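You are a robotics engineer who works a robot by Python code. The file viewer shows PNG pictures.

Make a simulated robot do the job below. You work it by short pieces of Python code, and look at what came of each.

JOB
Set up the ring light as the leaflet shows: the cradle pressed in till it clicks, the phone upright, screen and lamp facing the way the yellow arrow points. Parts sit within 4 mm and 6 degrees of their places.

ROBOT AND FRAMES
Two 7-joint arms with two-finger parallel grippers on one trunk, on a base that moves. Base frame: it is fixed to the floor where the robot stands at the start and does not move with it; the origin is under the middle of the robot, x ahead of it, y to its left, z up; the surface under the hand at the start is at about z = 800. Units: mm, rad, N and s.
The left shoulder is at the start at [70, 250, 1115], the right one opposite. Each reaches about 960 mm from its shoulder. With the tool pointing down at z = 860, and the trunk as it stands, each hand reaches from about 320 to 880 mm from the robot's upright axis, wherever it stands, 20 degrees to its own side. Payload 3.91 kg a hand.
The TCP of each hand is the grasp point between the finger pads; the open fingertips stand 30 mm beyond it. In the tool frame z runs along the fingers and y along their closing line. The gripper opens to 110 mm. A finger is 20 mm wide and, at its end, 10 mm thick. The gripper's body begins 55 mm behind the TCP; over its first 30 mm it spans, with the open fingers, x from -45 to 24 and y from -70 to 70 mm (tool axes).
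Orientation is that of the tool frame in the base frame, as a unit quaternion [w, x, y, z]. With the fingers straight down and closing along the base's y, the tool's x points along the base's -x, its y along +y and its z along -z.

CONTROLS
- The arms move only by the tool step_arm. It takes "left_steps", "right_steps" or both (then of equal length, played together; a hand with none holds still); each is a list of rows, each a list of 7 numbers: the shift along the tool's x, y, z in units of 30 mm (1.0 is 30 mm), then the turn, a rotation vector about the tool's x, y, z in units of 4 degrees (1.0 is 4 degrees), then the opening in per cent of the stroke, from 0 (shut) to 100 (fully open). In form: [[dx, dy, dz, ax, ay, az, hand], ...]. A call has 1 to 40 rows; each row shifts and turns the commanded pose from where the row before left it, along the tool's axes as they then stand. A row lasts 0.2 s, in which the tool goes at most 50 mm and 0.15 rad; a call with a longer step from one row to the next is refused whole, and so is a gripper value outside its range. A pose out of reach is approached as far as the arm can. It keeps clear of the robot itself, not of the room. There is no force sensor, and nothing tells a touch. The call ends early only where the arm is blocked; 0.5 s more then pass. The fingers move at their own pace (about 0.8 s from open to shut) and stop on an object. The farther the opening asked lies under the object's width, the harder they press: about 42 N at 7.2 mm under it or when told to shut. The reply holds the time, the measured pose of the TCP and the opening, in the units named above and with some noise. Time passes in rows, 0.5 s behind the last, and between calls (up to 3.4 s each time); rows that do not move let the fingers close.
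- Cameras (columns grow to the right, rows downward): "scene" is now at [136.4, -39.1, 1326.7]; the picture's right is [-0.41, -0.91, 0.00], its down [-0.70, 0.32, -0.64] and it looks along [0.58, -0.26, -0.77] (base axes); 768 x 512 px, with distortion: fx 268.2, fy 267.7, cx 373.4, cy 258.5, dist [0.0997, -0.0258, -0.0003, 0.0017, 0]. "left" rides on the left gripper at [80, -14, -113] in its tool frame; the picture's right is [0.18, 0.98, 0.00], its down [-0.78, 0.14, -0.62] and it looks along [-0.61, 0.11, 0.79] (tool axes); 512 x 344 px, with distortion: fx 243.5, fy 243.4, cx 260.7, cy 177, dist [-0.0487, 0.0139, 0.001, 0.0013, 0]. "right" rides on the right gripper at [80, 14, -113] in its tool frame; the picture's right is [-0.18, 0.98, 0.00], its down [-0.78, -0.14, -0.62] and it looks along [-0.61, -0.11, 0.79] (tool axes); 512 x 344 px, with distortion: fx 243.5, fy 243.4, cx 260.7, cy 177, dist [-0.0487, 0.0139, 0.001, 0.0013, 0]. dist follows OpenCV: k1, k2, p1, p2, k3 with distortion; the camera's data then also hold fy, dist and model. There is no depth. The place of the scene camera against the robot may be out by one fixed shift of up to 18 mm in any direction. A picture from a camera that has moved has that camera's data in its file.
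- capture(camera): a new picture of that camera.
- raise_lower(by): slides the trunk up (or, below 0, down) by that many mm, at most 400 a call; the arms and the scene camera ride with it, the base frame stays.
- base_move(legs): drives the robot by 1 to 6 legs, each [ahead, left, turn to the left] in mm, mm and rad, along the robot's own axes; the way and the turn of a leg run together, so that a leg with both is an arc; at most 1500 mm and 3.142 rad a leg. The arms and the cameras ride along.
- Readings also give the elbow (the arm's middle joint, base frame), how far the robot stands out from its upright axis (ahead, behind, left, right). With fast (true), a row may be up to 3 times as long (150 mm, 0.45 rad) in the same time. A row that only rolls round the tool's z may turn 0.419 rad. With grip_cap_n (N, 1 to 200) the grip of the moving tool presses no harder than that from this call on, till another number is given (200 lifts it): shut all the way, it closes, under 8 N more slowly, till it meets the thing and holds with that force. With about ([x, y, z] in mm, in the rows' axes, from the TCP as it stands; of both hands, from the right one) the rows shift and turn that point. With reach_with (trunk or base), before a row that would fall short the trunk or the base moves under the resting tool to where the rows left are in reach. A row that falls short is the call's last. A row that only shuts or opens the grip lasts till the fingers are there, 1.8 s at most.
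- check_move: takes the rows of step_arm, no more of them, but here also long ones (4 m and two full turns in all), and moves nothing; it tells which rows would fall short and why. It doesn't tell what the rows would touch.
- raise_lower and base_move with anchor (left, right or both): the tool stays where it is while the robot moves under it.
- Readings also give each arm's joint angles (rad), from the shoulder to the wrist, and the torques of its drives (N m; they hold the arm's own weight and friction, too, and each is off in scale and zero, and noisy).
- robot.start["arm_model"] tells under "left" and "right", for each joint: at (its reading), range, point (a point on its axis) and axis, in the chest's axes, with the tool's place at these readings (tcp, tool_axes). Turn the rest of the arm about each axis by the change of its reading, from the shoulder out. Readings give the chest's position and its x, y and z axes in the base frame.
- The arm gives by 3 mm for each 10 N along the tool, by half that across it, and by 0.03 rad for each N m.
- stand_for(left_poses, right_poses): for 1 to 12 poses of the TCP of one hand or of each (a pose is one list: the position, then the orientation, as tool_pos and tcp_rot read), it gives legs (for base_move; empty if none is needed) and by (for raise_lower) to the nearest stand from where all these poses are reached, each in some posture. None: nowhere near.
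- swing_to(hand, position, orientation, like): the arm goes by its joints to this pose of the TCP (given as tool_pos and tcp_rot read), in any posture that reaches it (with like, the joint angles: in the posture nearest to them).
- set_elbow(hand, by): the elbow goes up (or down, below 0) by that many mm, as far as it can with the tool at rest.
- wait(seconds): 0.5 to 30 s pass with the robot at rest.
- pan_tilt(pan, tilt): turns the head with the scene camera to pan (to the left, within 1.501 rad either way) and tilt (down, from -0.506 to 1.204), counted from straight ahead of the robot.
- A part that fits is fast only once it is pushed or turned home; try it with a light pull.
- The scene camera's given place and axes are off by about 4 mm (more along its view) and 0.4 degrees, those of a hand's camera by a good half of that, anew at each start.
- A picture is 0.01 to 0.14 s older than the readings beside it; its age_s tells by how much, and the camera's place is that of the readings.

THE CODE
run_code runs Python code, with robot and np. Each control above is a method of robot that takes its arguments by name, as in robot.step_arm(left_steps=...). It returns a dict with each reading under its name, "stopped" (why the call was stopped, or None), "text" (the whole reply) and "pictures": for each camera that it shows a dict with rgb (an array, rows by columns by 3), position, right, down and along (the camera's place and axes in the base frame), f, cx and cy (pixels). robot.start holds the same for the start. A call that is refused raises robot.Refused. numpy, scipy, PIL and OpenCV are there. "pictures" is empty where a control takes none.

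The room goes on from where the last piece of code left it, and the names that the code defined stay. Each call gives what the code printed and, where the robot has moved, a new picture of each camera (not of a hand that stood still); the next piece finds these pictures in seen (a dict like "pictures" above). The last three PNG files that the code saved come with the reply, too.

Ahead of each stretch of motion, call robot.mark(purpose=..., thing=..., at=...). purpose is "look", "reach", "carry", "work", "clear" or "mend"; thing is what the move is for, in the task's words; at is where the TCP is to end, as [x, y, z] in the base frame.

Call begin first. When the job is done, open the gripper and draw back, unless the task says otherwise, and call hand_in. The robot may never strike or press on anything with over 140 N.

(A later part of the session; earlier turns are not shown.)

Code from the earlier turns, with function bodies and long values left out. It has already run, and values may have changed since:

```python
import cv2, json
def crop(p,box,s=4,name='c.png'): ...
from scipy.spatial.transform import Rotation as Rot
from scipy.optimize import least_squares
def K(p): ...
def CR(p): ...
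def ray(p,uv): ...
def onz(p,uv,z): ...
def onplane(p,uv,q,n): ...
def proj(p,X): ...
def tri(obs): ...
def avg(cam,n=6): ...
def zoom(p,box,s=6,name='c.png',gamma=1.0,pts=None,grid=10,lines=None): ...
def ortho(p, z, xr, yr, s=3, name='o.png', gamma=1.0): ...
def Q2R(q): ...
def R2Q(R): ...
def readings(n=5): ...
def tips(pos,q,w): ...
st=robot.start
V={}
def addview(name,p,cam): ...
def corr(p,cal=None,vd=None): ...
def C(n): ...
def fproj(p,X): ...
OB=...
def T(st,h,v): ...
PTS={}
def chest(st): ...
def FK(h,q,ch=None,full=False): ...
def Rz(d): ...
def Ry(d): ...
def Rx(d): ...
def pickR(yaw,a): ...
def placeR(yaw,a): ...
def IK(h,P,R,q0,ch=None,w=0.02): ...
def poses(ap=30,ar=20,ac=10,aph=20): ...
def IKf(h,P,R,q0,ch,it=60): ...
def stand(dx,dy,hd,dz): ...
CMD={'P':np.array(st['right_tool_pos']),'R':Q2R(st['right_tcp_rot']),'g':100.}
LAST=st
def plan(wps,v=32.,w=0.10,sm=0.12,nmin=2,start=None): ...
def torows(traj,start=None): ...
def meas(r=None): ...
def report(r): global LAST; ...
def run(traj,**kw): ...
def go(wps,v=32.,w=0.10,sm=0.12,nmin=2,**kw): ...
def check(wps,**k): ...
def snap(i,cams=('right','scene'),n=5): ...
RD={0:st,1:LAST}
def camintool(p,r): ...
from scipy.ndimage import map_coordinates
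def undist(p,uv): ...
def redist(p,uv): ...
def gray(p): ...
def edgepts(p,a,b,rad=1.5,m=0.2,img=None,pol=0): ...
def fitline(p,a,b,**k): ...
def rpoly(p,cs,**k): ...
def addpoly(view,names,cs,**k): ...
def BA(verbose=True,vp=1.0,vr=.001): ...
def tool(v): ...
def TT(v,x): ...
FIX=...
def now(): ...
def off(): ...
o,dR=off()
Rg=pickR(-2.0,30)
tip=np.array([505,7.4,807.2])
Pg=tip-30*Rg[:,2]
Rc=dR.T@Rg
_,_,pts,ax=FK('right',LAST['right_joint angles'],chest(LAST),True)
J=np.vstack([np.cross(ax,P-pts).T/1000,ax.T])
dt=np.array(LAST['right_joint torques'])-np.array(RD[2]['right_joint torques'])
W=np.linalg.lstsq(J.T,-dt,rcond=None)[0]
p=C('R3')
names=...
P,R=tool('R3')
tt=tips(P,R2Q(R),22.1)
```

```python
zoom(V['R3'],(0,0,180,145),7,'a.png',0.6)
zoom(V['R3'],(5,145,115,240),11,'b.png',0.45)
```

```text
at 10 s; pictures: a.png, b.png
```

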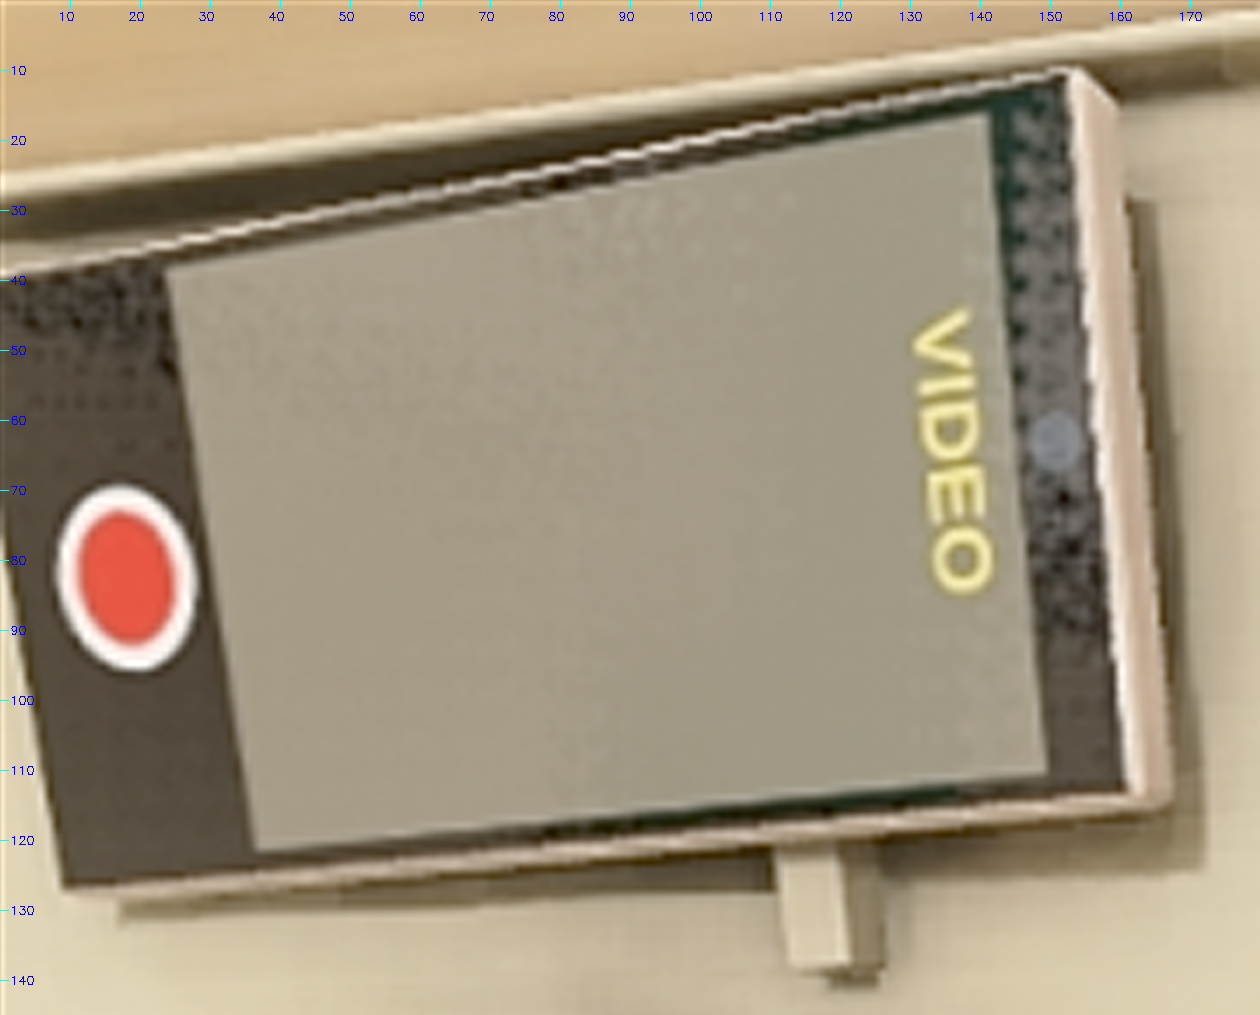

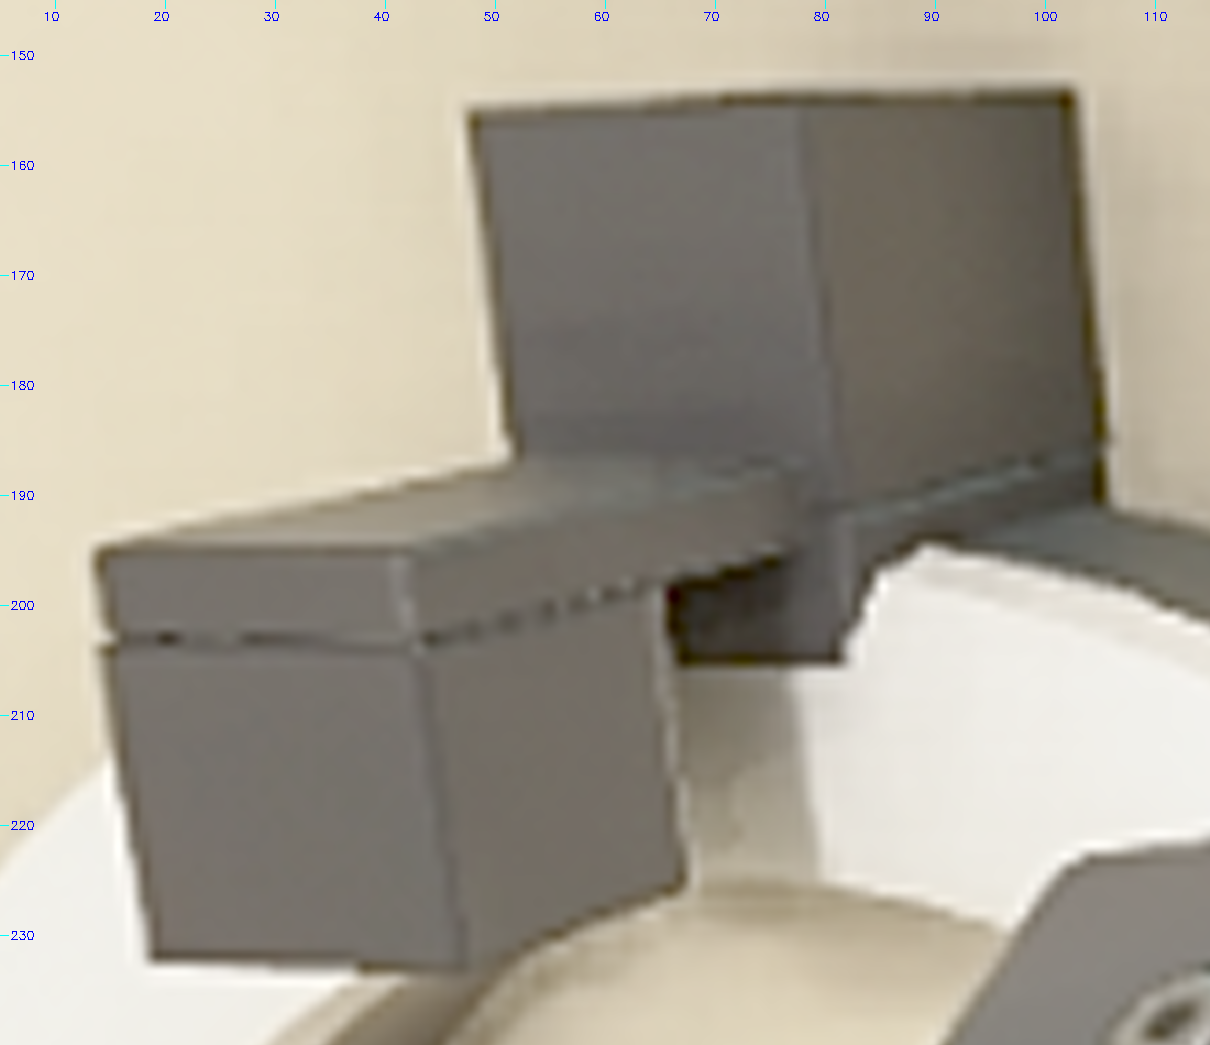

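```python
for k,u in dict(scBn=(23.6,38.4),scTn=(141.2,15.8),scTf=(149.6,110.3),scBf=(36.3,121.6),red=(18.2,82.4),phBRf=(9,126.9),phTLf=(161,113),phTLn=(152.5,11),lens=(150.7,63),
   blkL=(47.6,233.2),blkR=(18.6,232.6),blkNL=(42,194.3),blkNR=(13.4,194.6),hubTL=(77.8,153.3),hubTR=(47.5,154.7),hubBL=(103,152.7)).items(): OB[k]['R3']=u
OB['blkLb']={'R3':(67.8,225.7),'R2':(118.6,209.4)}
OB['neckL']={'R3':(82.3,205.6),'R2':(128.2,192.5)}
OB['pole2R']={'R3':(212.2,10.7),'S3':(307.3,327.6)};OB['pole2L']={'R3':(232.6,5.2),'S3':(300,329.5)}
# carry scene features over to later scene pictures by patch tracking
def track(v0,v1,uv,r=7):
    a=gray(V[v0]).astype(np.float32);b=gray(V[v1]).astype(np.float32)
    t=cv2.getRectSubPix(a,(2*r+1,2*r+1),tuple(map(float,uv)))
    X=onz(C(v0),uv,815); g=proj(C(v1),X)
    def f(d):
        q=cv2.getRectSubPix(b,(2*r+1,2*r+1),(float(g[0]+d[0]),float(g[1]+d[1])))
        return (((q-q.mean())/q.std())-((t-t.mean())/t.std())).ravel()
    s=least_squares(f,[0.1,0.1],diff_step=None,jac=lambda d:np.array([(f(d+e)-f(d-e))/0.6 for e in np.eye(2)*.3]).T)
    return g+s.x,np.sqrt(np.mean(s.fun**2))
for v in ['S1','S2','S3']:
    for k in ['phBRf','phBRn','phTLf','phTLn','red','arrTip','arrR','arrBL','soNL','crL','crR','leafArr','leafR','tblFL']:
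        if 'S0' in OB[k] and v not in OB[k]:
            u,e=track('S0',v,OB[k]['S0'])
            if e<0.25: OB[k][v]=tuple(u)
RD[3]=LAST
FIX+=[('S3',TT('R3',(10,11,30)),(283.7,298.2),1.0),('S3',TT('R3',(10,-11,30)),(294,294.6),1.0)]
BA(vp=1.0,vr=0.001)
print(); print([ (meas(RD[i])[0]-tool('R%d'%i)[0]) for i in range(4)])
```

```text
cost 62.85917065214489
scene [-6.45 -3.43 -7.25] [-0.24 -0.14  0.02] sd [1.44 1.92 0.93] [0.19 0.13 0.09]
right [ 1.53 -0.02 -0.04] [-0.23  0.09 -0.04] sd [0.62 0.7  0.78] [0.17 0.09 0.09]
left [ 1.03 -0.43  2.67] [-0.26 -0.01  0.16] sd [1.03 1.03 1.24] [0.18 0.15 0.15]
L0 [ 0.22  0.3  -0.52] [-0.01 -0.    0.01]
R0 [ 0.07 -0.15  0.47] [-0.02  0.03 -0.01]
R1 [-0.21  0.82 -0.3 ] [ 0.01 -0.05  0.04]
R2 [0.2  0.21 0.83] [-0.   -0.01 -0.01]
R3 [-0.1  -0.49 -1.1 ] [ 0.    0.03 -0.02]
S0 [ 0.13  0.24 -0.03] [-0.01  0.01 -0.  ]
S1 [-0.08  0.08 -0.03] [ 0. -0.  0.]
S2 [-0.07 -0.06  0.07] [-0.   -0.01 -0.01]
S3 [ 0.03 -0.2   0.07] [-0.   -0.    0.01]
phBRf [ 454.54 -199.91  807.89] {'S0': [0.1, -0.1], 'R0': [0.2, 0.4], 'R1': [-0.1, -0.1], 'R2': [-0.2, -0.4], 'R3': [0.3, 0.0], 'S1': [0.1, -0.1], 'S2': [0.1, -0.1], 'S3': [0.0, -0.1]}
phBRn [ 386.95 -190.63  807.6 ] {'S0': [0.3, -0.2], 'R0': [0.5, -0.4], 'R1': [0.0, 0.2], 'R2': [0.2, 0.2], 'S1': [0.2, -0.1], 'S2': [0.2, -0.1], 'S3': [0.3, 0.1]}
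phTLf [474.66 -57.09 820.96] {'S0': [0.0, -0.1], 'R0': [-0.4, 0.2], 'R1': [0.1, 0.0], 'R2': [-0.1, -0.0], 'R3': [0.0, -0.3], 'S1': [-0.2, -0.2], 'S2': [-0.2, -0.0], 'S3': [-0.1, 0.0]}
red [ 423.21 -177.26  809.76] {'S0': [0.1, 0.1], 'R0': [-0.0, 0.1], 'R1': [0.1, 0.1], 'R2': [-0.1, -0.1], 'R3': [-0.0, 0.1], 'S1': [0.0, 0.2], 'S2': [-0.1, 0.2], 'S3': [-0.1, 0.1]}
blkL [ 539.61 -136.24  855.45] {'S0': [-0.3, -0.0], 'R0': [0.0, 0.2], 'R1': [-0.1, -0.4], 'R2': [0.0, 0.1], 'R3': [-0.0, 0.0]}
blkR [ 535.94 -157.44  855.88] {'S0': [0.4, -0.2], 'R0': [-0.1, 0.3], 'R1': [0.2, 0.1], 'R2': [-0.1, -0.2], 'R3': [0.1, -0.1]}
crL [ 792.44 -185.85  814.61] {'S0': [0.1, -0.0], 'L0': [0.0, -0.0]}
crR [ 772.49 -260.79  816.54] {'S0': [-0.1, 0.1], 'L0': [-0.1, 0.0]}
poleFL [617.4   11.09 813.24] {'S0': [0.5, 0.2], 'L0': [-0.1, 0.4], 'R0': [1.2, -0.1], 'R1': [-0.4, 0.0]}
arrTip [ 355.54 -372.62  814.88] {'S0': [-0.0, -0.1], 'R0': [-0.2, -0.2], 'R1': [0.0, -0.0], 'S1': [-0.1, -0.1], 'S2': [-0.1, -0.1], 'S3': [-0.1, -0.1]}
arrL [ 386.7  -352.24  814.78] {'R0': [0.0, 0.1], 'R1': [0.1, -0.0], 'S1': [0.2, 0.0]}
arrR [ 378.83 -401.26  815.32] {'S0': [0.0, 0.1], 'R0': [0.1, -0.2], 'R1': [-0.2, 0.3], 'S1': [-0.1, 0.0], 'S2': [-0.0, -0.0], 'S3': [0.0, 0.1]}
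arrBL [ 403.77 -370.8   815.44] {'S0': [0.3, 0.0], 'R0': [0.2, -0.1], 'R1': [0.2, 0.1], 'S1': [0.1, -0.2], 'S2': [0.1, -0.0], 'S3': [0.2, 0.0]}
arrBR [ 401.11 -388.22  815.58] {'S0': [0.2, 0.2], 'R0': [0.1, 0.2], 'R1': [0.0, -0.0], 'S1': [0.1, 0.1]}
soFL [ 436.59 -374.85  847.83] {'S0': [-0.4, 0.5], 'R0': [-0.0, 0.2], 'R1': [-0.2, -0.0]}
soFR [ 433.78 -393.93  846.72] {'S0': [-0.2, -0.0], 'R0': [-0.1, 0.1], 'R1': [-0.0, -0.1]}
soNR [ 414.02 -390.31  847.83] {'S0': [-0.1, 0.1], 'R0': [0.0, 0.0], 'R1': [-0.1, 0.0]}
soNL [ 417.18 -371.99  847.44] {'S0': [-0.4, 0.1], 'R0': [-0.1, 0.1], 'R1': [-0.3, -0.0], 'S1': [-0.4, 0.1]}
tblFL [916.12 -13.24 794.35] {'S0': [-0.1, 0.1], 'L0': [-0.1, -0.0], 'S1': [-0.0, -0.0]}
leafL [ 522.82 -482.8   800.29] {'S0': [-0.0, 0.0], 'R0': [-0.0, 0.1], 'R1': [-0.0, -0.1]}
leafR [ 528.85 -920.85  789.51] {'S0': [0.1, 0.0], 'R0': [0.1, 0.1], 'S2': [-0.0, -0.0], 'S3': [-0.0, 0.0]}
leafArr [ 535.2  -827.89  811.07] {'S0': [0.2, 0.1], 'R0': [0.1, 0.1], 'S1': [0.1, -0.0], 'S2': [-0.0, 0.1], 'S3': [-0.1, 0.1]}
arrIL [ 383.7  -368.18  814.96] {'R0': [-0.0, -0.2], 'R1': [0.0, 0.0], 'S0': [-0.2, -0.4], 'S1': [0.1, 0.2]}
arrIR [ 381.56 -385.37  815.4 ] {'R0': [-0.1, -0.1], 'R1': [-0.1, 0.0], 'S0': [-0.1, -0.1], 'S1': [-0.3, 0.0]}
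scBn [ 393.46 -160.25  810.85] {'R0': [-0.0, -0.2], 'R1': [0.2, -0.1], 'R2': [-0.3, 0.1], 'R3': [0.1, 0.1]}
scTn [407.41 -56.82 819.4 ] {'R1': [0.0, -0.1], 'R2': [-0.1, 0.2], 'R3': [0.1, -0.1]}
scTf [470.96 -65.56 820.06] {'R0': [-0.3, 0.2], 'R1': [0.4, -0.2], 'R2': [-0.1, 0.2], 'R3': [0.0, -0.1]}
scBf [ 456.65 -169.13  811.15] {'R0': [-0.3, 0.2], 'R1': [0.4, -0.1], 'R2': [-0.2, -0.1], 'R3': [0.1, -0.1]}
poleFR [615.96  -2.93 812.93] {'R1': [-0.3, 0.2], 'L0': [0.2, -0.2], 'S0': [-0.4, -0.2]}
poleNL [454.89  17.4  815.25] {'R1': [-0.0, 0.1], 'R2': [0.0, -0.1]}
poleNR [454.03   2.62 814.4 ] {'R1': [-0.1, 0.2], 'R2': [0.0, -0.2]}
phTLn [407.13 -47.82 820.51] {'R1': [0.1, 0.2], 'R2': [0.2, 0.0], 'S0': [0.1, 0.0], 'R3': [-0.2, -0.1], 'S1': [0.0, 0.1], 'S2': [0.1, 0.1], 'S3': [-0.0, 0.1]}
lens [440.17 -56.8  820.71] {'R0': [-0.1, -0.2], 'R1': [0.2, 0.1], 'R2': [-0.1, -0.1], 'R3': [-0.0, 0.1]}
blkNL [ 514.35 -132.26  854.97] {'R1': [-0.1, -0.5], 'R2': [0.1, 0.1], 'R0': [0.1, -0.3], 'R3': [-0.1, 0.3]}
blkNR [ 510.85 -153.04  855.3 ] {'R1': [0.1, 0.0], 'R2': [0.0, -0.4], 'R0': [-0.2, 0.4], 'R3': [-0.0, 0.1]}
hubTL [ 490.76 -125.95  825.85] {'R0': [0.1, -0.4], 'R1': [0.0, -0.5], 'R2': [-0.1, -0.0], 'R3': [-0.0, 0.5]}
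hubTR [ 486.6  -150.81  826.64] {'R0': [0.2, 0.3], 'R1': [-0.4, 0.1], 'R2': [0.5, -0.1], 'R3': [-0.2, -0.0]}
hubBL [ 491.21 -125.49  800.81] {'R0': [-0.1, -0.1], 'R1': [0.2, -0.0], 'R2': [0.0, 0.2], 'R3': [-0.1, -0.1]}
hubBR [ 486.   -151.87  803.  ] {'R0': [0.1, -0.1], 'R1': [-0.0, 0.1]}
blkLb [ 540.25 -138.29  838.33] {'R3': [-0.0, -0.0], 'R2': [0.0, 0.0]}
neckL [ 528.35 -130.97  829.03] {'R3': [-0.1, -0.7], 'R2': [0.2, 1.4]}
pole2R [415.11  -7.97 816.42] {'R3': [0.0, -0.0], 'S3': [0.1, -0.0]}
pole2L [416.19   6.51 818.42] {'R3': [-0.0, 0.0], 'S3': [-0.0, 0.0]}
L0 [ 0.37 -0.74] L0 [-1.02  0.06] L0 [-0.08 -0.47] L0 [0.47 0.61] S0 [ 0.1  -0.06] S0 [-1.13  0.02] S0 [ 0.02 -0.21] S0 [ 0.17 -0.47] S0 [ 0.06 -0.09] R0 [0.04 0.12] R0 [-0.72  0.21] R0 [-0.14 -1.01] R0 [ 0.68 -0.08] R2 [-1.03  0.26] R2 [ 0.86 -0.76] R2 [1.29 0.28] S3 [-0.15 -1.37] S3 [-0.16 -1.19] 
[array([1.39, 1.32, 0.8 ]), array([ 0.87,  1.86, -3.11]), array([ 0.51,  0.7 , -0.74]), array([-1.35,  0.08, -1.73])]
at 10 s; pictures: none, as the robot has not moved
```

```python
def fing(P,R,w):
    out=[]
    for s in (-1,1):
        a,b=s*w/2,s*(w/2+10)
        out.append([P+R@np.array(v) for v in [(10,a,-30),(10,a,30),(10,b,30),(-10,b,30),(-10,a,30),(10,a,30)]])
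        out.append([P+R@np.array(v) for v in [(10,b,30),(10,b,2),(10,b+s*4,1),(10,b+s*4,-30)]])
    return out
P,R=tool('R2'); zoom(V['S2'],(250,245,310,300),16,'a.png',0.8,lines=[proj(C('S2'),t) for t in fing(P,R,39.8)],grid=5)
P,R=tool('R1'); zoom(V['S1'],(335,195,430,250),13,'b.png',0.8,lines=[proj(C('S1'),t) for t in fing(P,R,110)],grid=5)
P,R=tool('R3'); zoom(V['S3'],(255,255,315,310),16,'c.png',0.8,lines=[proj(C('S3'),t) for t in fing(P,R,22.1)],grid=5)
```

```text
at 10 s; pictures: a.png, b.png, c.png
```

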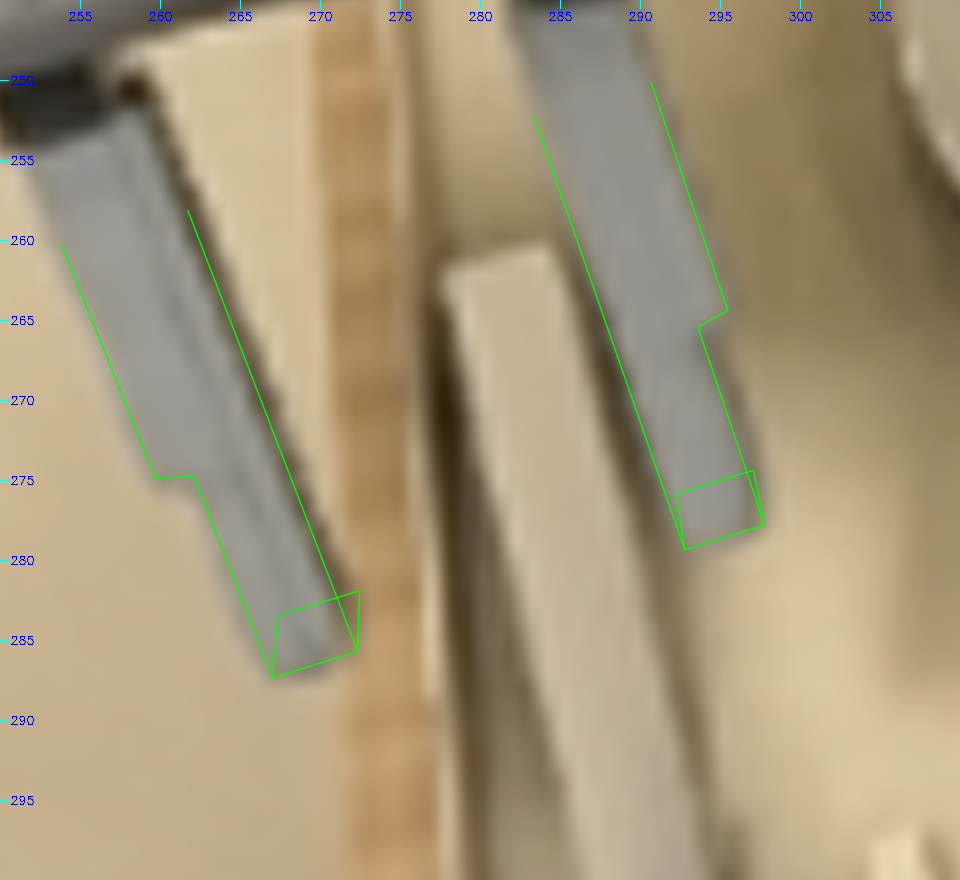

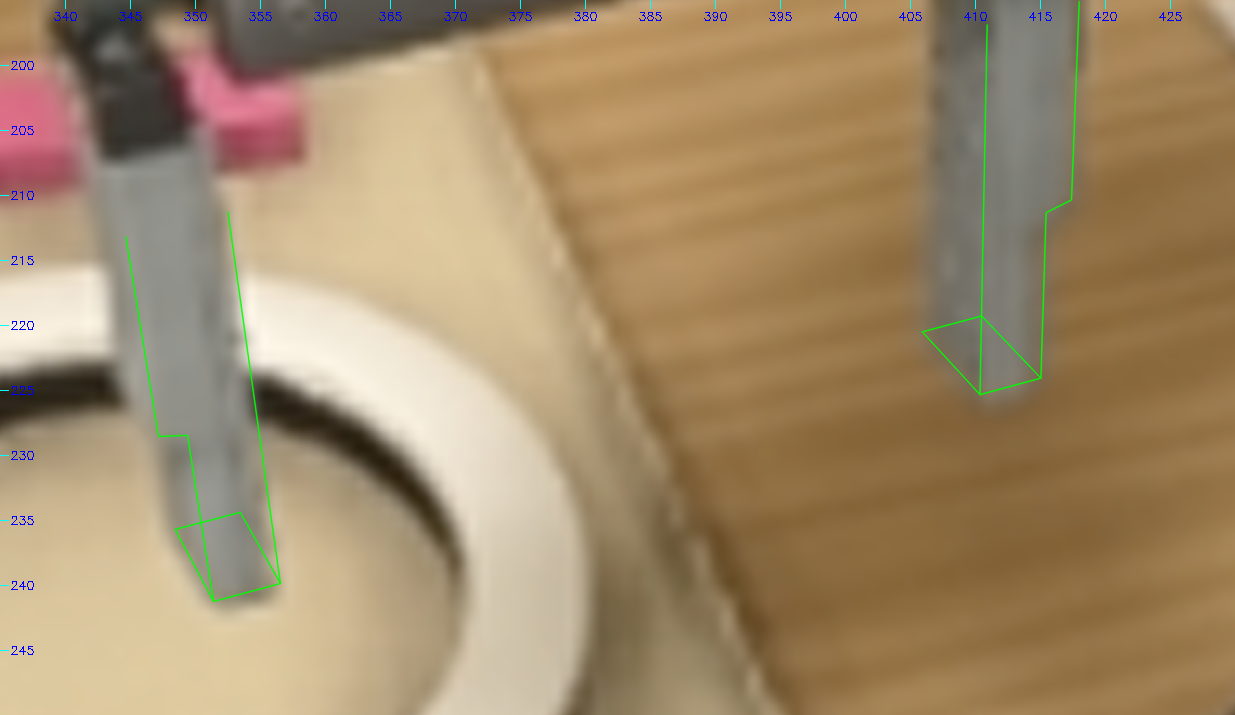

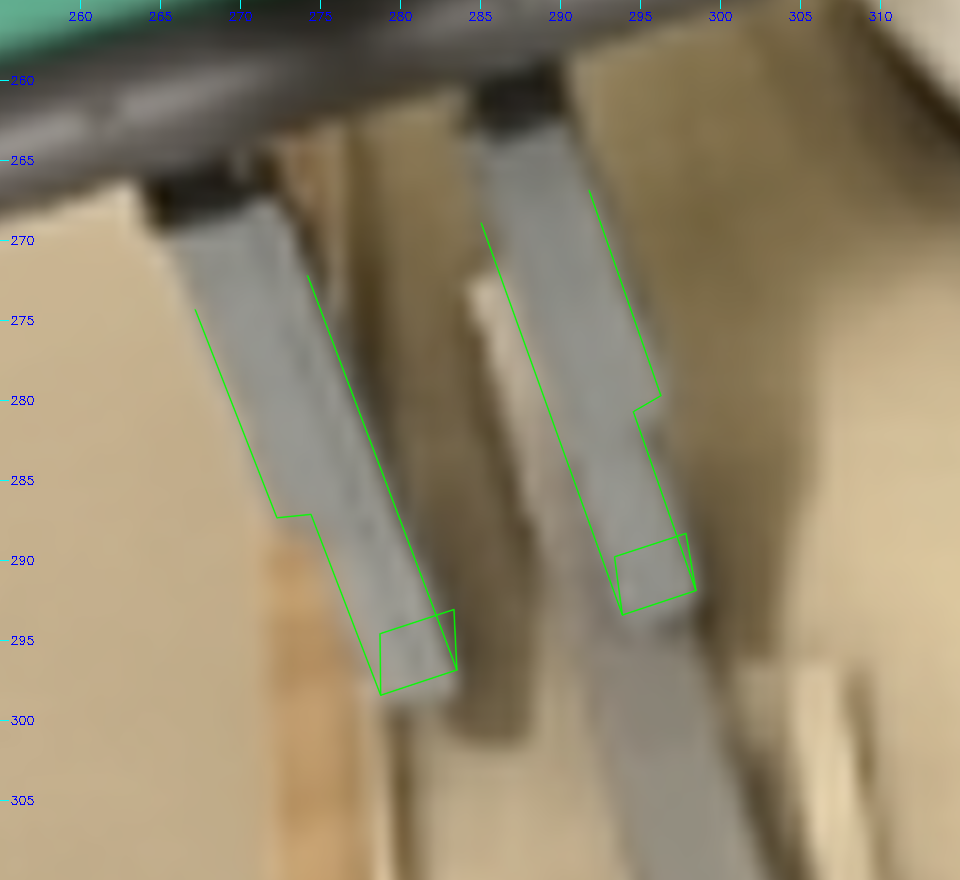

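```python
TIP=31.0
o=np.array([-2.9,1.4,-0.8]); 
Rg=pickR(-1.5,40); tip=np.array([496,-2.7,809.5]); Pg=tip-TIP*Rg[:,2]
Rc=dR.T@Rg
robot.mark(purpose='mend',thing='pole',at=(Pg+[0,0,22]).tolist())
r=go([(CMD['P']+[0,0,24],CMD['R'],19.5),(Pg-o+[0,0,24],Rc,19.5)],v=18,w=0.07)
snap(4); RD[4]=LAST; P,R=tool('R4'); print('true',P,'want',Pg,np.degrees(Rot.from_matrix(R@Rg.T).as_rotvec()))
zoom(V['R4'],(190,0,350,215),6,'b.png',0.9)
```

```text
t 11.9 stopped None P [516.2  -3.2 859.2] err [-2.62  1.42  1.15] roterr [-0.01 -0.44 -0.05] w 21.5
 q [1.33, 0.251, -1.484, 1.375, 1.972, -1.817, 1.218] tau [28.17, 0.55, 9.25, 1.81, 0.28, -0.21, -0.04] elbow [452.3, -330.4, 1019.3] chest [5.8, -0.4, 1112.2]
true [515.74  -2.45 858.19] want [515.92  -3.22 833.25] [-0.08 -0.75 -0.2 ]
at 12 s; pictures: scene, right, b.png
```

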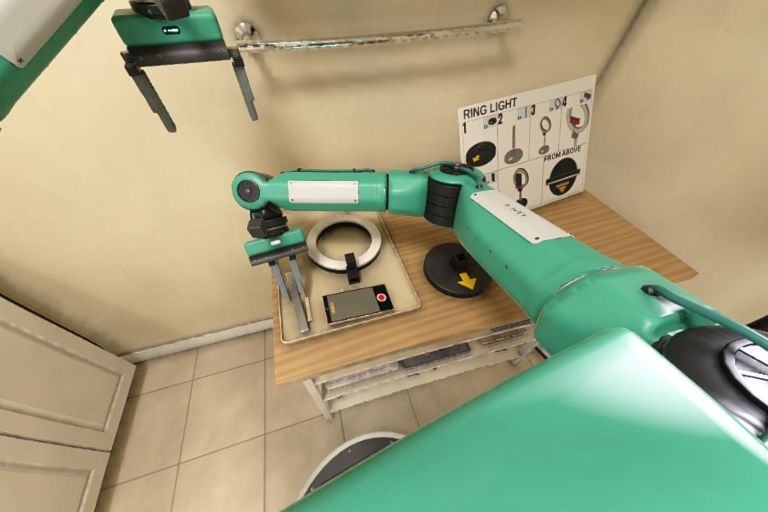

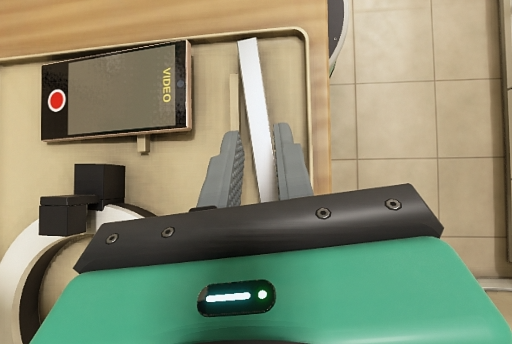

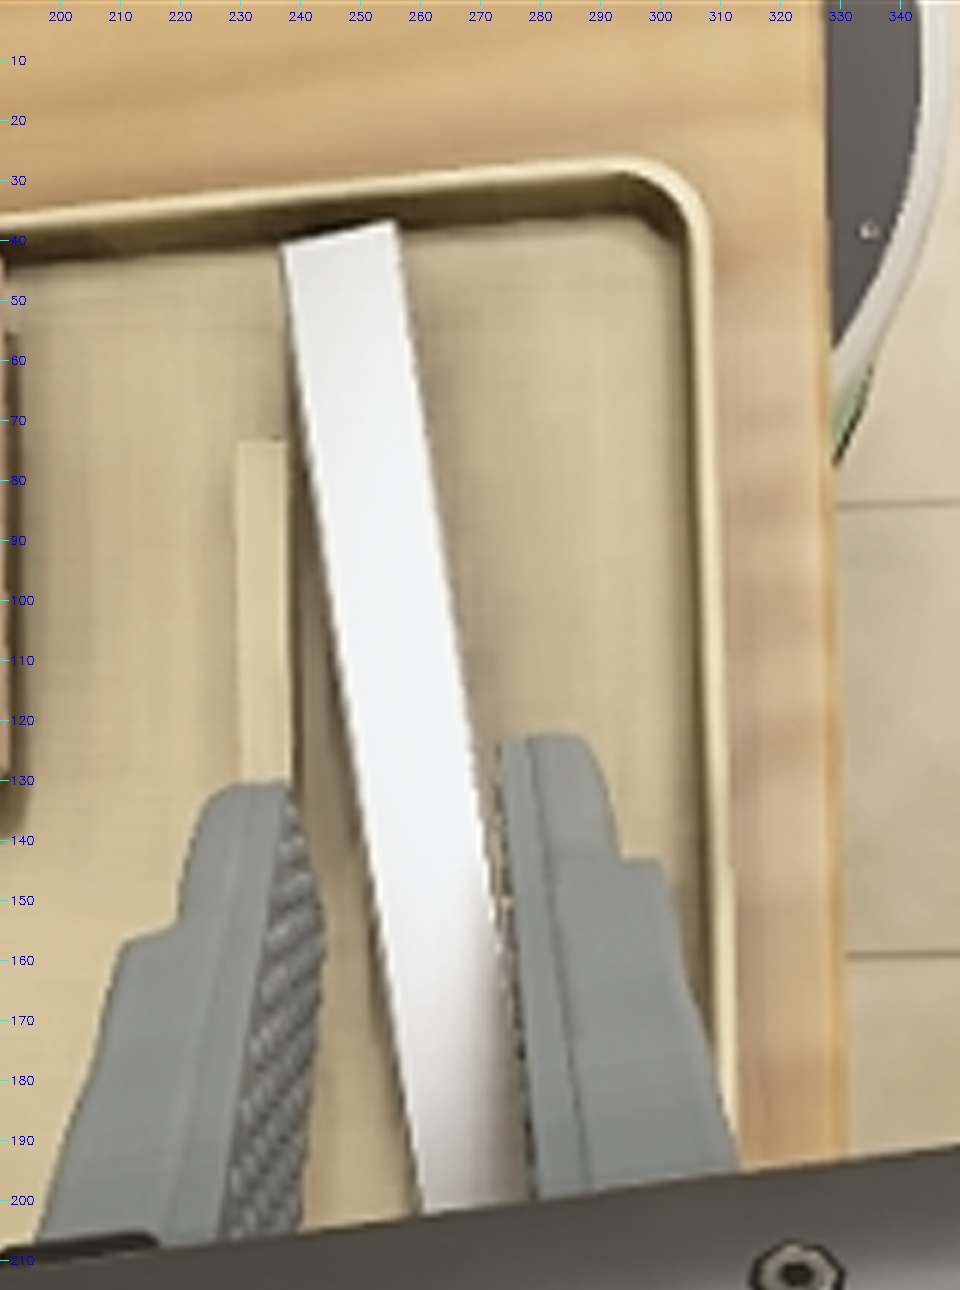

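```python
p=C('R4')
for nm,a,b,z in [('poleL',(256,40),(273,150),815.5),('poleR',(237.3,44),(260,198),815.5)]:
    e,w=edgepts(p,a,b,rad=1.5); W=onz(p,e,z); c=np.polyfit(W[:,0],W[:,1],1)
    print(nm,'yaw',np.degrees(np.arctan(c[0])),[(x,round(np.polyval(c,x),1)) for x in (415,480,500,520,540)],W[[0,-1],0])
for z in (814,816,818): print(z,onz(p,[(236.8,40.7),(255.3,36.7)],z).round(1).tolist(),onz(C('R3'),[(212.2,10.7),(232.6,5.2)],z).round(1).tolist())
zoom(V['R4'],(30,30,200,240),6,'a.png',0.6,pts=proj(p,[PTS[k] for k in names]))
```

```text
poleL yaw -1.3169278176712496 [(415, np.float64(7.3)), (480, np.float64(5.8)), (500, np.float64(5.4)), (520, np.float64(4.9)), (540, np.float64(4.4))] [418.61 500.56]
poleR yaw -1.049381749041573 [(415, np.float64(-7.6)), (480, np.float64(-8.8)), (500, np.float64(-9.2)), (520, np.float64(-9.5)), (540, np.float64(-9.9))] [418.38 534.25]
814 [[412.8, -7.6, 814.0], [413.1, 7.1, 814.0]] [[413.8, -8.4, 814.0], [413.7, 6.1, 814.0]]
816 [[414.1, -7.3, 816.0], [414.3, 7.2, 816.0]] [[414.9, -8.1, 816.0], [414.8, 6.3, 816.0]]
818 [[415.3, -7.1, 818.0], [415.5, 7.3, 818.0]] [[416.0, -7.7, 818.0], [416.0, 6.5, 818.0]]
at 12 s; pictures: a.png
```

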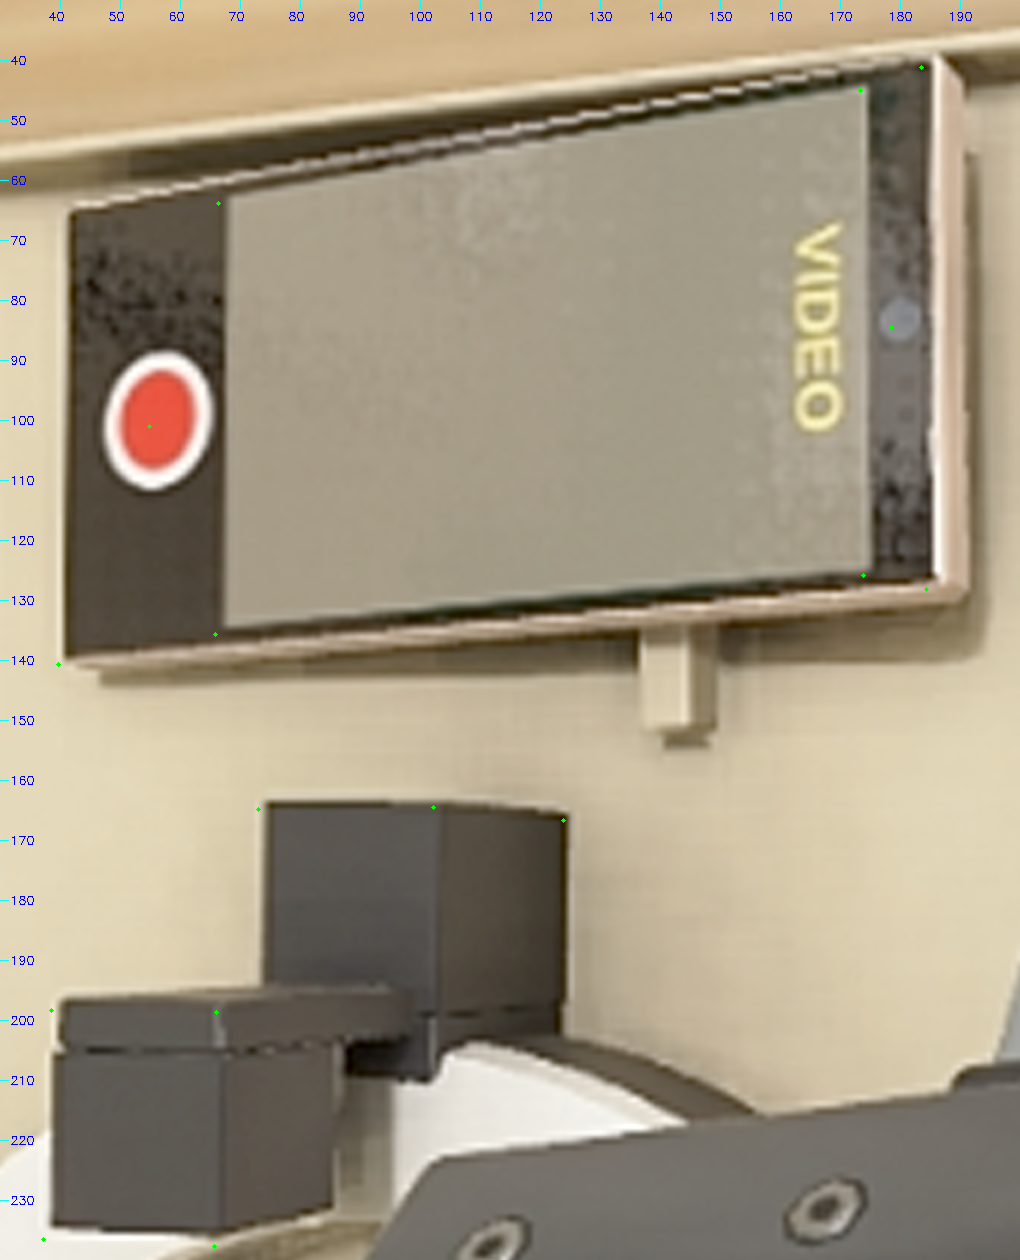

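```python
def grip(g,**kw):
    r=robot.step_arm(right_steps=[[0,0,0,0,0,0,float(g)]],**kw); CMD['g']=float(g); report(r); return r
def wrench(r,r0):
    _,_,pts,ax=FK('right',r['right_joint angles'],chest(r),True)
    P,R=meas(r); J=np.vstack([np.cross(ax,P-pts).T/1000,ax.T])
    return np.linalg.lstsq(J.T,-(np.array(r['right_joint torques'])-np.array(r0['right_joint torques'])),rcond=None)[0]
robot.mark(purpose='reach',thing='pole',at=[515.8,-2.3,834.2])
r=go([(CMD['P']+[0,0.2,-24],CMD['R'],19.5)],v=14)
W=wrench(r,RD[4]); print(W); P,R=now(); print(P)
if abs(P[2]-834.2)<2.5 and W[2]<15:
    grip(0)
snap(5); RD[5]=LAST; print(tool('R5')[0])
zoom(V['R5'],(190,0,350,215),6,'b.png',0.9)
```

```text
t 12.9 stopped None P [516.4  -3.1 834.8] err [-2.42  1.32  0.75] roterr [-0.19 -0.33  0.14] w 21.5
 q [1.3, 0.244, -1.506, 1.347, 1.943, -1.794, 1.183] tau [28.03, 0.46, 9.16, 2.13, 0.3, -0.19, 0.02] elbow [449.1, -327.1, 1011.5] chest [3.8, -0.0, 1116.1]
[ 1.42  0.32 -0.12 -0.03  0.2   0.1 ]
[516.66  -3.59 835.13]
t 13.5 stopped None P [516.5  -2.6 834.7] err [-2.32  1.82  0.65] roterr [-0.12 -0.22 -0.01] w 15.0
 q [1.299, 0.243, -1.506, 1.346, 1.943, -1.794, 1.183] tau [28.66, 0.9, 9.44, 2.43, 0.36, -0.28, 0.0] elbow [449.1, -327.1, 1011.5] chest [3.9, -0.0, 1116.1]
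[516.73  -3.18 834.94]
at 14 s; pictures: scene, right, b.png
```

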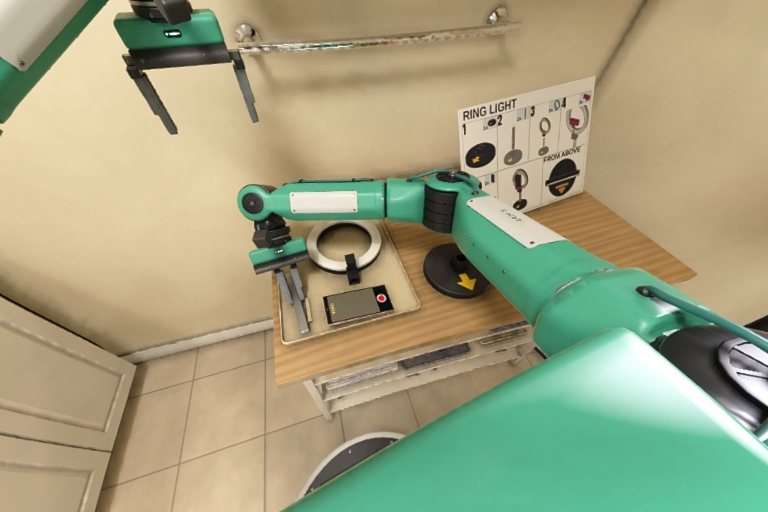

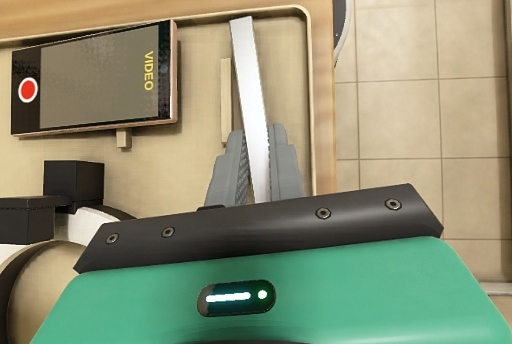

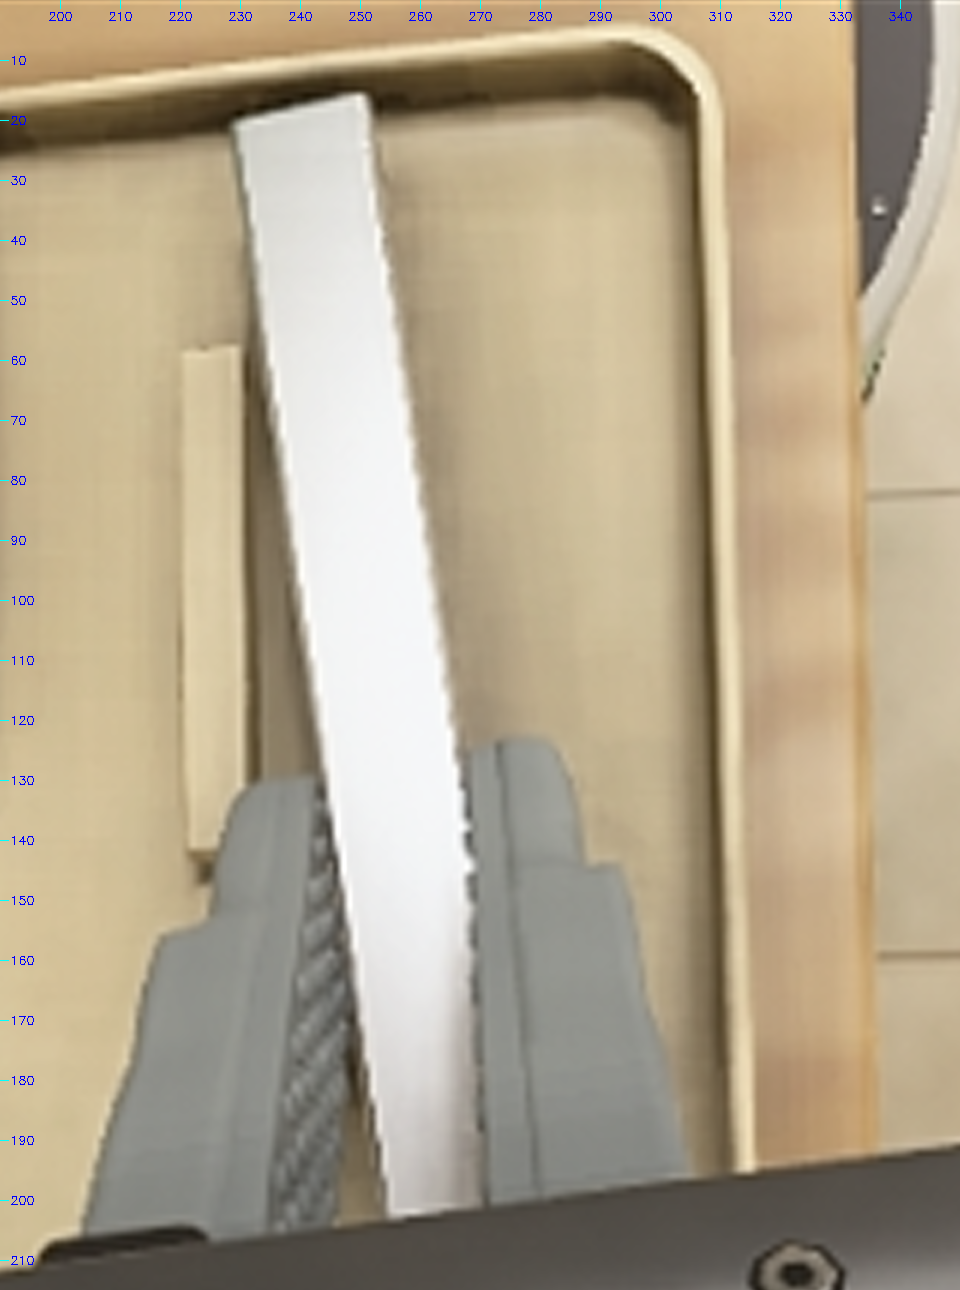

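```python
def samp(p,segs,step=1.0,m=2.0):
    X=[];Tn=[];ids=[]
    for i,(a,b) in enumerate(segs):
        a=np.array(a,float);b=np.array(b,float); u=fproj(p,[a,b]); L=np.linalg.norm(u[1]-u[0])
        mm=min(0.3,m/L); n=max(2,int(L*(1-2*mm)/step))
        for f in np.linspace(mm,1-mm,n): ids.append((i,f))
    return np.array([i for i,f in ids]),np.array([f for i,f in ids])
def search(p,segs,I,F,rad,img=None,pols=None):
    S=np.array(segs,float); X=S[I,0]+(S[I,1]-S[I,0])*F[:,None]
    c=fproj(p,X); t=fproj(p,X+(S[I,1]-S[I,0])*1e-3)-c; t/=np.linalg.norm(t,axis=1)[:,None]; n=np.c_[-t[:,1],t[:,0]]
    s=np.arange(-rad-.5,rad+.501,0.1); Q=c[:,None,:]+s[None,:,None]*n[:,None,:]
    G=gray(p) if img is None else img
    Iv=map_coordinates(G,[Q[...,1],Q[...,0]],order=3,mode='nearest'); D=Iv[:,10:]-Iv[:,:-10]; ss=s[5:-5]
    for i in set(I):
        mD=D[I==i].mean(0); pol=np.sign(mD[np.argmax(np.abs(mD))]) if (pols is None or not pols[i]) else pols[i]
        D[I==i]*=pol
    k=D.argmax(1); w=np.clip(D.max(1),0,None); w[(k==0)|(k==len(ss)-1)]=0
    H,Wd=G.shape; w[(c[:,0]<2)|(c[:,0]>Wd-3)|(c[:,1]<2)|(c[:,1]>H-3)]=0
    return c+ss[k][:,None]*n,n,np.minimum(w/np.maximum(np.array([np.median(w[I==i]) for i in I]),1e-6),1)*(w>1.5)
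def fit(model,x0,sig,rads=(2.5,1.5,1.0),px=0.7,verbose=True):
    # model(x) -> list of (view dict, segs[, img[, pols]])
    x=np.array(x0,float); x0=x.copy(); sig=np.array(sig,float)
    for rad in rads:
        M=model(x); D=[]
        for m in M:
            I,F=samp(m[0],m[1]); D.append((I,F)+search(m[0],m[1],I,F,rad,*m[2:]))
        def parts(x):
            out=[]
            for m,(I,F,e,n,w) in zip(model(x),D):
                S=np.array(m[1],float); X=S[I,0]+(S[I,1]-S[I,0])*F[:,None]
                out.append(((fproj(m[0],X)-e)*n).sum(1))
            return out
        def res(z):
            return np.concatenate([z]+[r*d[4]/px for r,d in zip(parts(x0+z*sig),D)])
        s=least_squares(res,(x-x0)/sig,loss='soft_l1',f_scale=1.0); x=x0+s.x*sig
    sd=np.sqrt(np.diag(np.linalg.inv(s.jac.T@s.jac)))*sig
    if verbose:
        print('x',x,'sd',sd)
        for r,d in zip(parts(x),D): print('  res',[round(float(np.average(r[d[0]==i],weights=d[4][d[0]==i]+1e-9)),2) for i in sorted(set(d[0]))])
    return x
def shifted(p,d,rv=None):
    q=dict(p); q['position']=p['position']+d
    if rv is not None:
        R=Rot.from_rotvec(np.radians(rv)).as_matrix()
        for k in('right','down','along'): q[k]=R@p[k]
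    return q
def L2(p,segs): return [fproj(p,np.linspace(a,b,8)) for a,b in segs]
S_=lambda *k:[(PTS[a],PTS[b]) for a,b in zip(k[:-1],k[1:])]
traysegs=S_('scBn','scTn','scTf','scBf','scBn')+S_('phBRn','phBRf')+S_('hubTR','hubTL','hubBL')+S_('blkNR','blkR','blkL')
traypol=[1,1,1,1,0,0,0,0,0]
DV={}
for v in ['R2','R3','R4','R5']:
    p=C(v); DV[v]=fit(lambda x:[(shifted(p,x[:3],x[3:]),traysegs)],np.zeros(6),[1.5]*3+[.05]*3,rads=(1.8,1.2,1.0))
p=shifted(C('R5'),DV['R5'][:3],DV['R5'][3:])
zoom(V['R5'],(0,10,200,240),5,'a.png',0.6,lines=L2(p,traysegs))
for dz in (170,200,230):
    print(dz)
    for n,(P,R) in poses(40,20,0,10).items():
        if n=='pole place': P=P+[0,0,28]
        q,e,ea,m,el=IKf('right',P,R,np.array(st['right_joint angles']),stand(0,0,0,dz),40)
        print('  %-11s'%n,q,'e %.1f %.1f margin %.2f'%(e,ea,m),el.round())
```

```text
x [-0.18  0.06 -0.47 -0.04  0.03  0.03] sd [0.28 0.24 0.29 0.06 0.05 0.05]
  res [0.07, -0.07, 0.17, -0.25, -0.08, 0.38, 0.56, -0.21, -0.08]
x [-0.    0.29 -0.09 -0.01  0.03  0.04] sd [0.21 0.14 0.16 0.04 0.04 0.04]
  res [0.03, -0.07, 0.1, -0.24, -0.24, 0.35, 0.26, -0.08, -0.26]
x [ 0.93 -0.65 -0.04 -0.06  0.1   0.11] sd [0.33 0.22 0.2  0.05 0.07 0.07]
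  res [0.02, -0.08, 0.02, -0.34, -0.12, -0.04, 0.18, -0.15, -0.09]
x [ 0.62  0.6  -0.88 -0.08  0.01  0.06] sd [0.19 0.17 0.21 0.04 0.05 0.06]
  res [0.05, -0.13, 0.05, -0.37, -0.16, 0.28, 0.03, 0.0, -0.35]
170
  pole pick   [ 1.    0.1  -1.43  0.98  1.62 -1.74  0.93] e 0.0 0.0 margin 0.26 [ 409. -269. 1073.]
  pole place  [ 0.24  1.4  -1.12  2.35 -0.22 -1.04  1.73] e 0.0 0.0 margin 0.16 [  99. -641. 1205.]
  ring pick   [ 0.97  0.57 -1.42  1.57  1.39 -1.53  1.15] e 0.0 0.0 margin 0.47 [ 358. -449. 1091.]
  ring place  [ 0.28  1.45 -1.27  2.42 -0.69 -1.21  1.96] e 0.0 0.0 margin 0.10 [  95. -645. 1221.]
  crad pick   [ 1.08  0.22 -1.09  0.61  1.01 -1.37  0.59] e 0.0 0.0 margin 0.57 [ 421. -320. 1107.]
  crad place  [ 0.32  1.44 -1.47  2.44 -1.15 -1.47  2.09] e 0.0 0.0 margin 0.08 [  94. -644. 1218.]
  ph pick     [ 0.99  0.53 -1.62  1.89  0.98 -1.59 -0.01] e 0.0 0.0 margin 0.41 [ 366. -436. 1090.]
  ph place    [ 0.62  1.68 -1.55  2.51 -0.78 -1.3   1.99] e 75.1 9.6 margin 0.00 [  57. -650. 1304.]
200
  pole pick   [ 0.96  0.06 -1.41  0.89  1.55 -1.73  0.87] e 0.0 0.0 margin 0.27 [ 399. -254. 1088.]
  pole place  [ 0.19  1.35 -1.11  2.28 -0.28 -1.02  1.74] e 0.0 0.0 margin 0.23 [  98. -636. 1213.]
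  ring pick   [ 0.91  0.54 -1.4   1.51  1.34 -1.51  1.11] e 0.0 0.0 margin 0.49 [ 351. -440. 1103.]
  ring place  [ 0.21  1.39 -1.24  2.35 -0.75 -1.2   1.99] e 0.0 0.0 margin 0.17 [  95. -640. 1228.]
  crad pick   [ 1.06  0.16 -1.05  0.48  0.97 -1.31  0.53] e 0.0 0.0 margin 0.44 [ 422. -297. 1130.]
  crad place  [ 0.24  1.38 -1.43  2.36 -1.19 -1.47  2.11] e 0.0 0.0 margin 0.15 [  95. -640. 1225.]
  ph pick     [ 0.91  0.52 -1.59  1.84  0.91 -1.58 -0.05] e 0.0 0.0 margin 0.43 [ 352. -432. 1097.]
  ph place    [ 0.49  1.6  -1.5   2.51 -0.85 -1.34  2.01] e 43.8 5.7 margin 0.00 [  75. -650. 1308.]
230
  pole pick   [ 0.92  0.01 -1.37  0.78  1.48 -1.72  0.8 ] e 0.0 0.0 margin 0.29 [ 389. -236. 1105.]
  pole place  [ 0.14  1.29 -1.1   2.21 -0.34 -1.    1.76] e 0.0 0.0 margin 0.30 [  96. -630. 1221.]
  ring pick   [ 0.86  0.52 -1.38  1.45  1.29 -1.49  1.07] e 0.0 0.0 margin 0.52 [ 343. -430. 1115.]
  ring place  [ 0.16  1.33 -1.22  2.27 -0.8  -1.18  2.01] e 0.0 0.0 margin 0.24 [  94. -634. 1236.]
  crad pick   [ 1.08  0.05 -0.97  0.22  0.92 -1.21  0.4 ] e 0.0 0.0 margin 0.18 [ 428. -253. 1166.]
  crad place  [ 0.18  1.33 -1.39  2.28 -1.22 -1.46  2.14] e 0.0 0.0 margin 0.23 [  94. -634. 1233.]
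  ph pick     [ 0.84  0.5  -1.55  1.78  0.85 -1.56 -0.1 ] e 0.0 0.0 margin 0.45 [ 338. -426. 1105.]
  ph place    [ 0.39  1.53 -1.47  2.51 -0.91 -1.36  2.03] e 13.3 1.8 margin 0.00 [  86. -649. 1313.]
at 14 s; pictures: a.png
```

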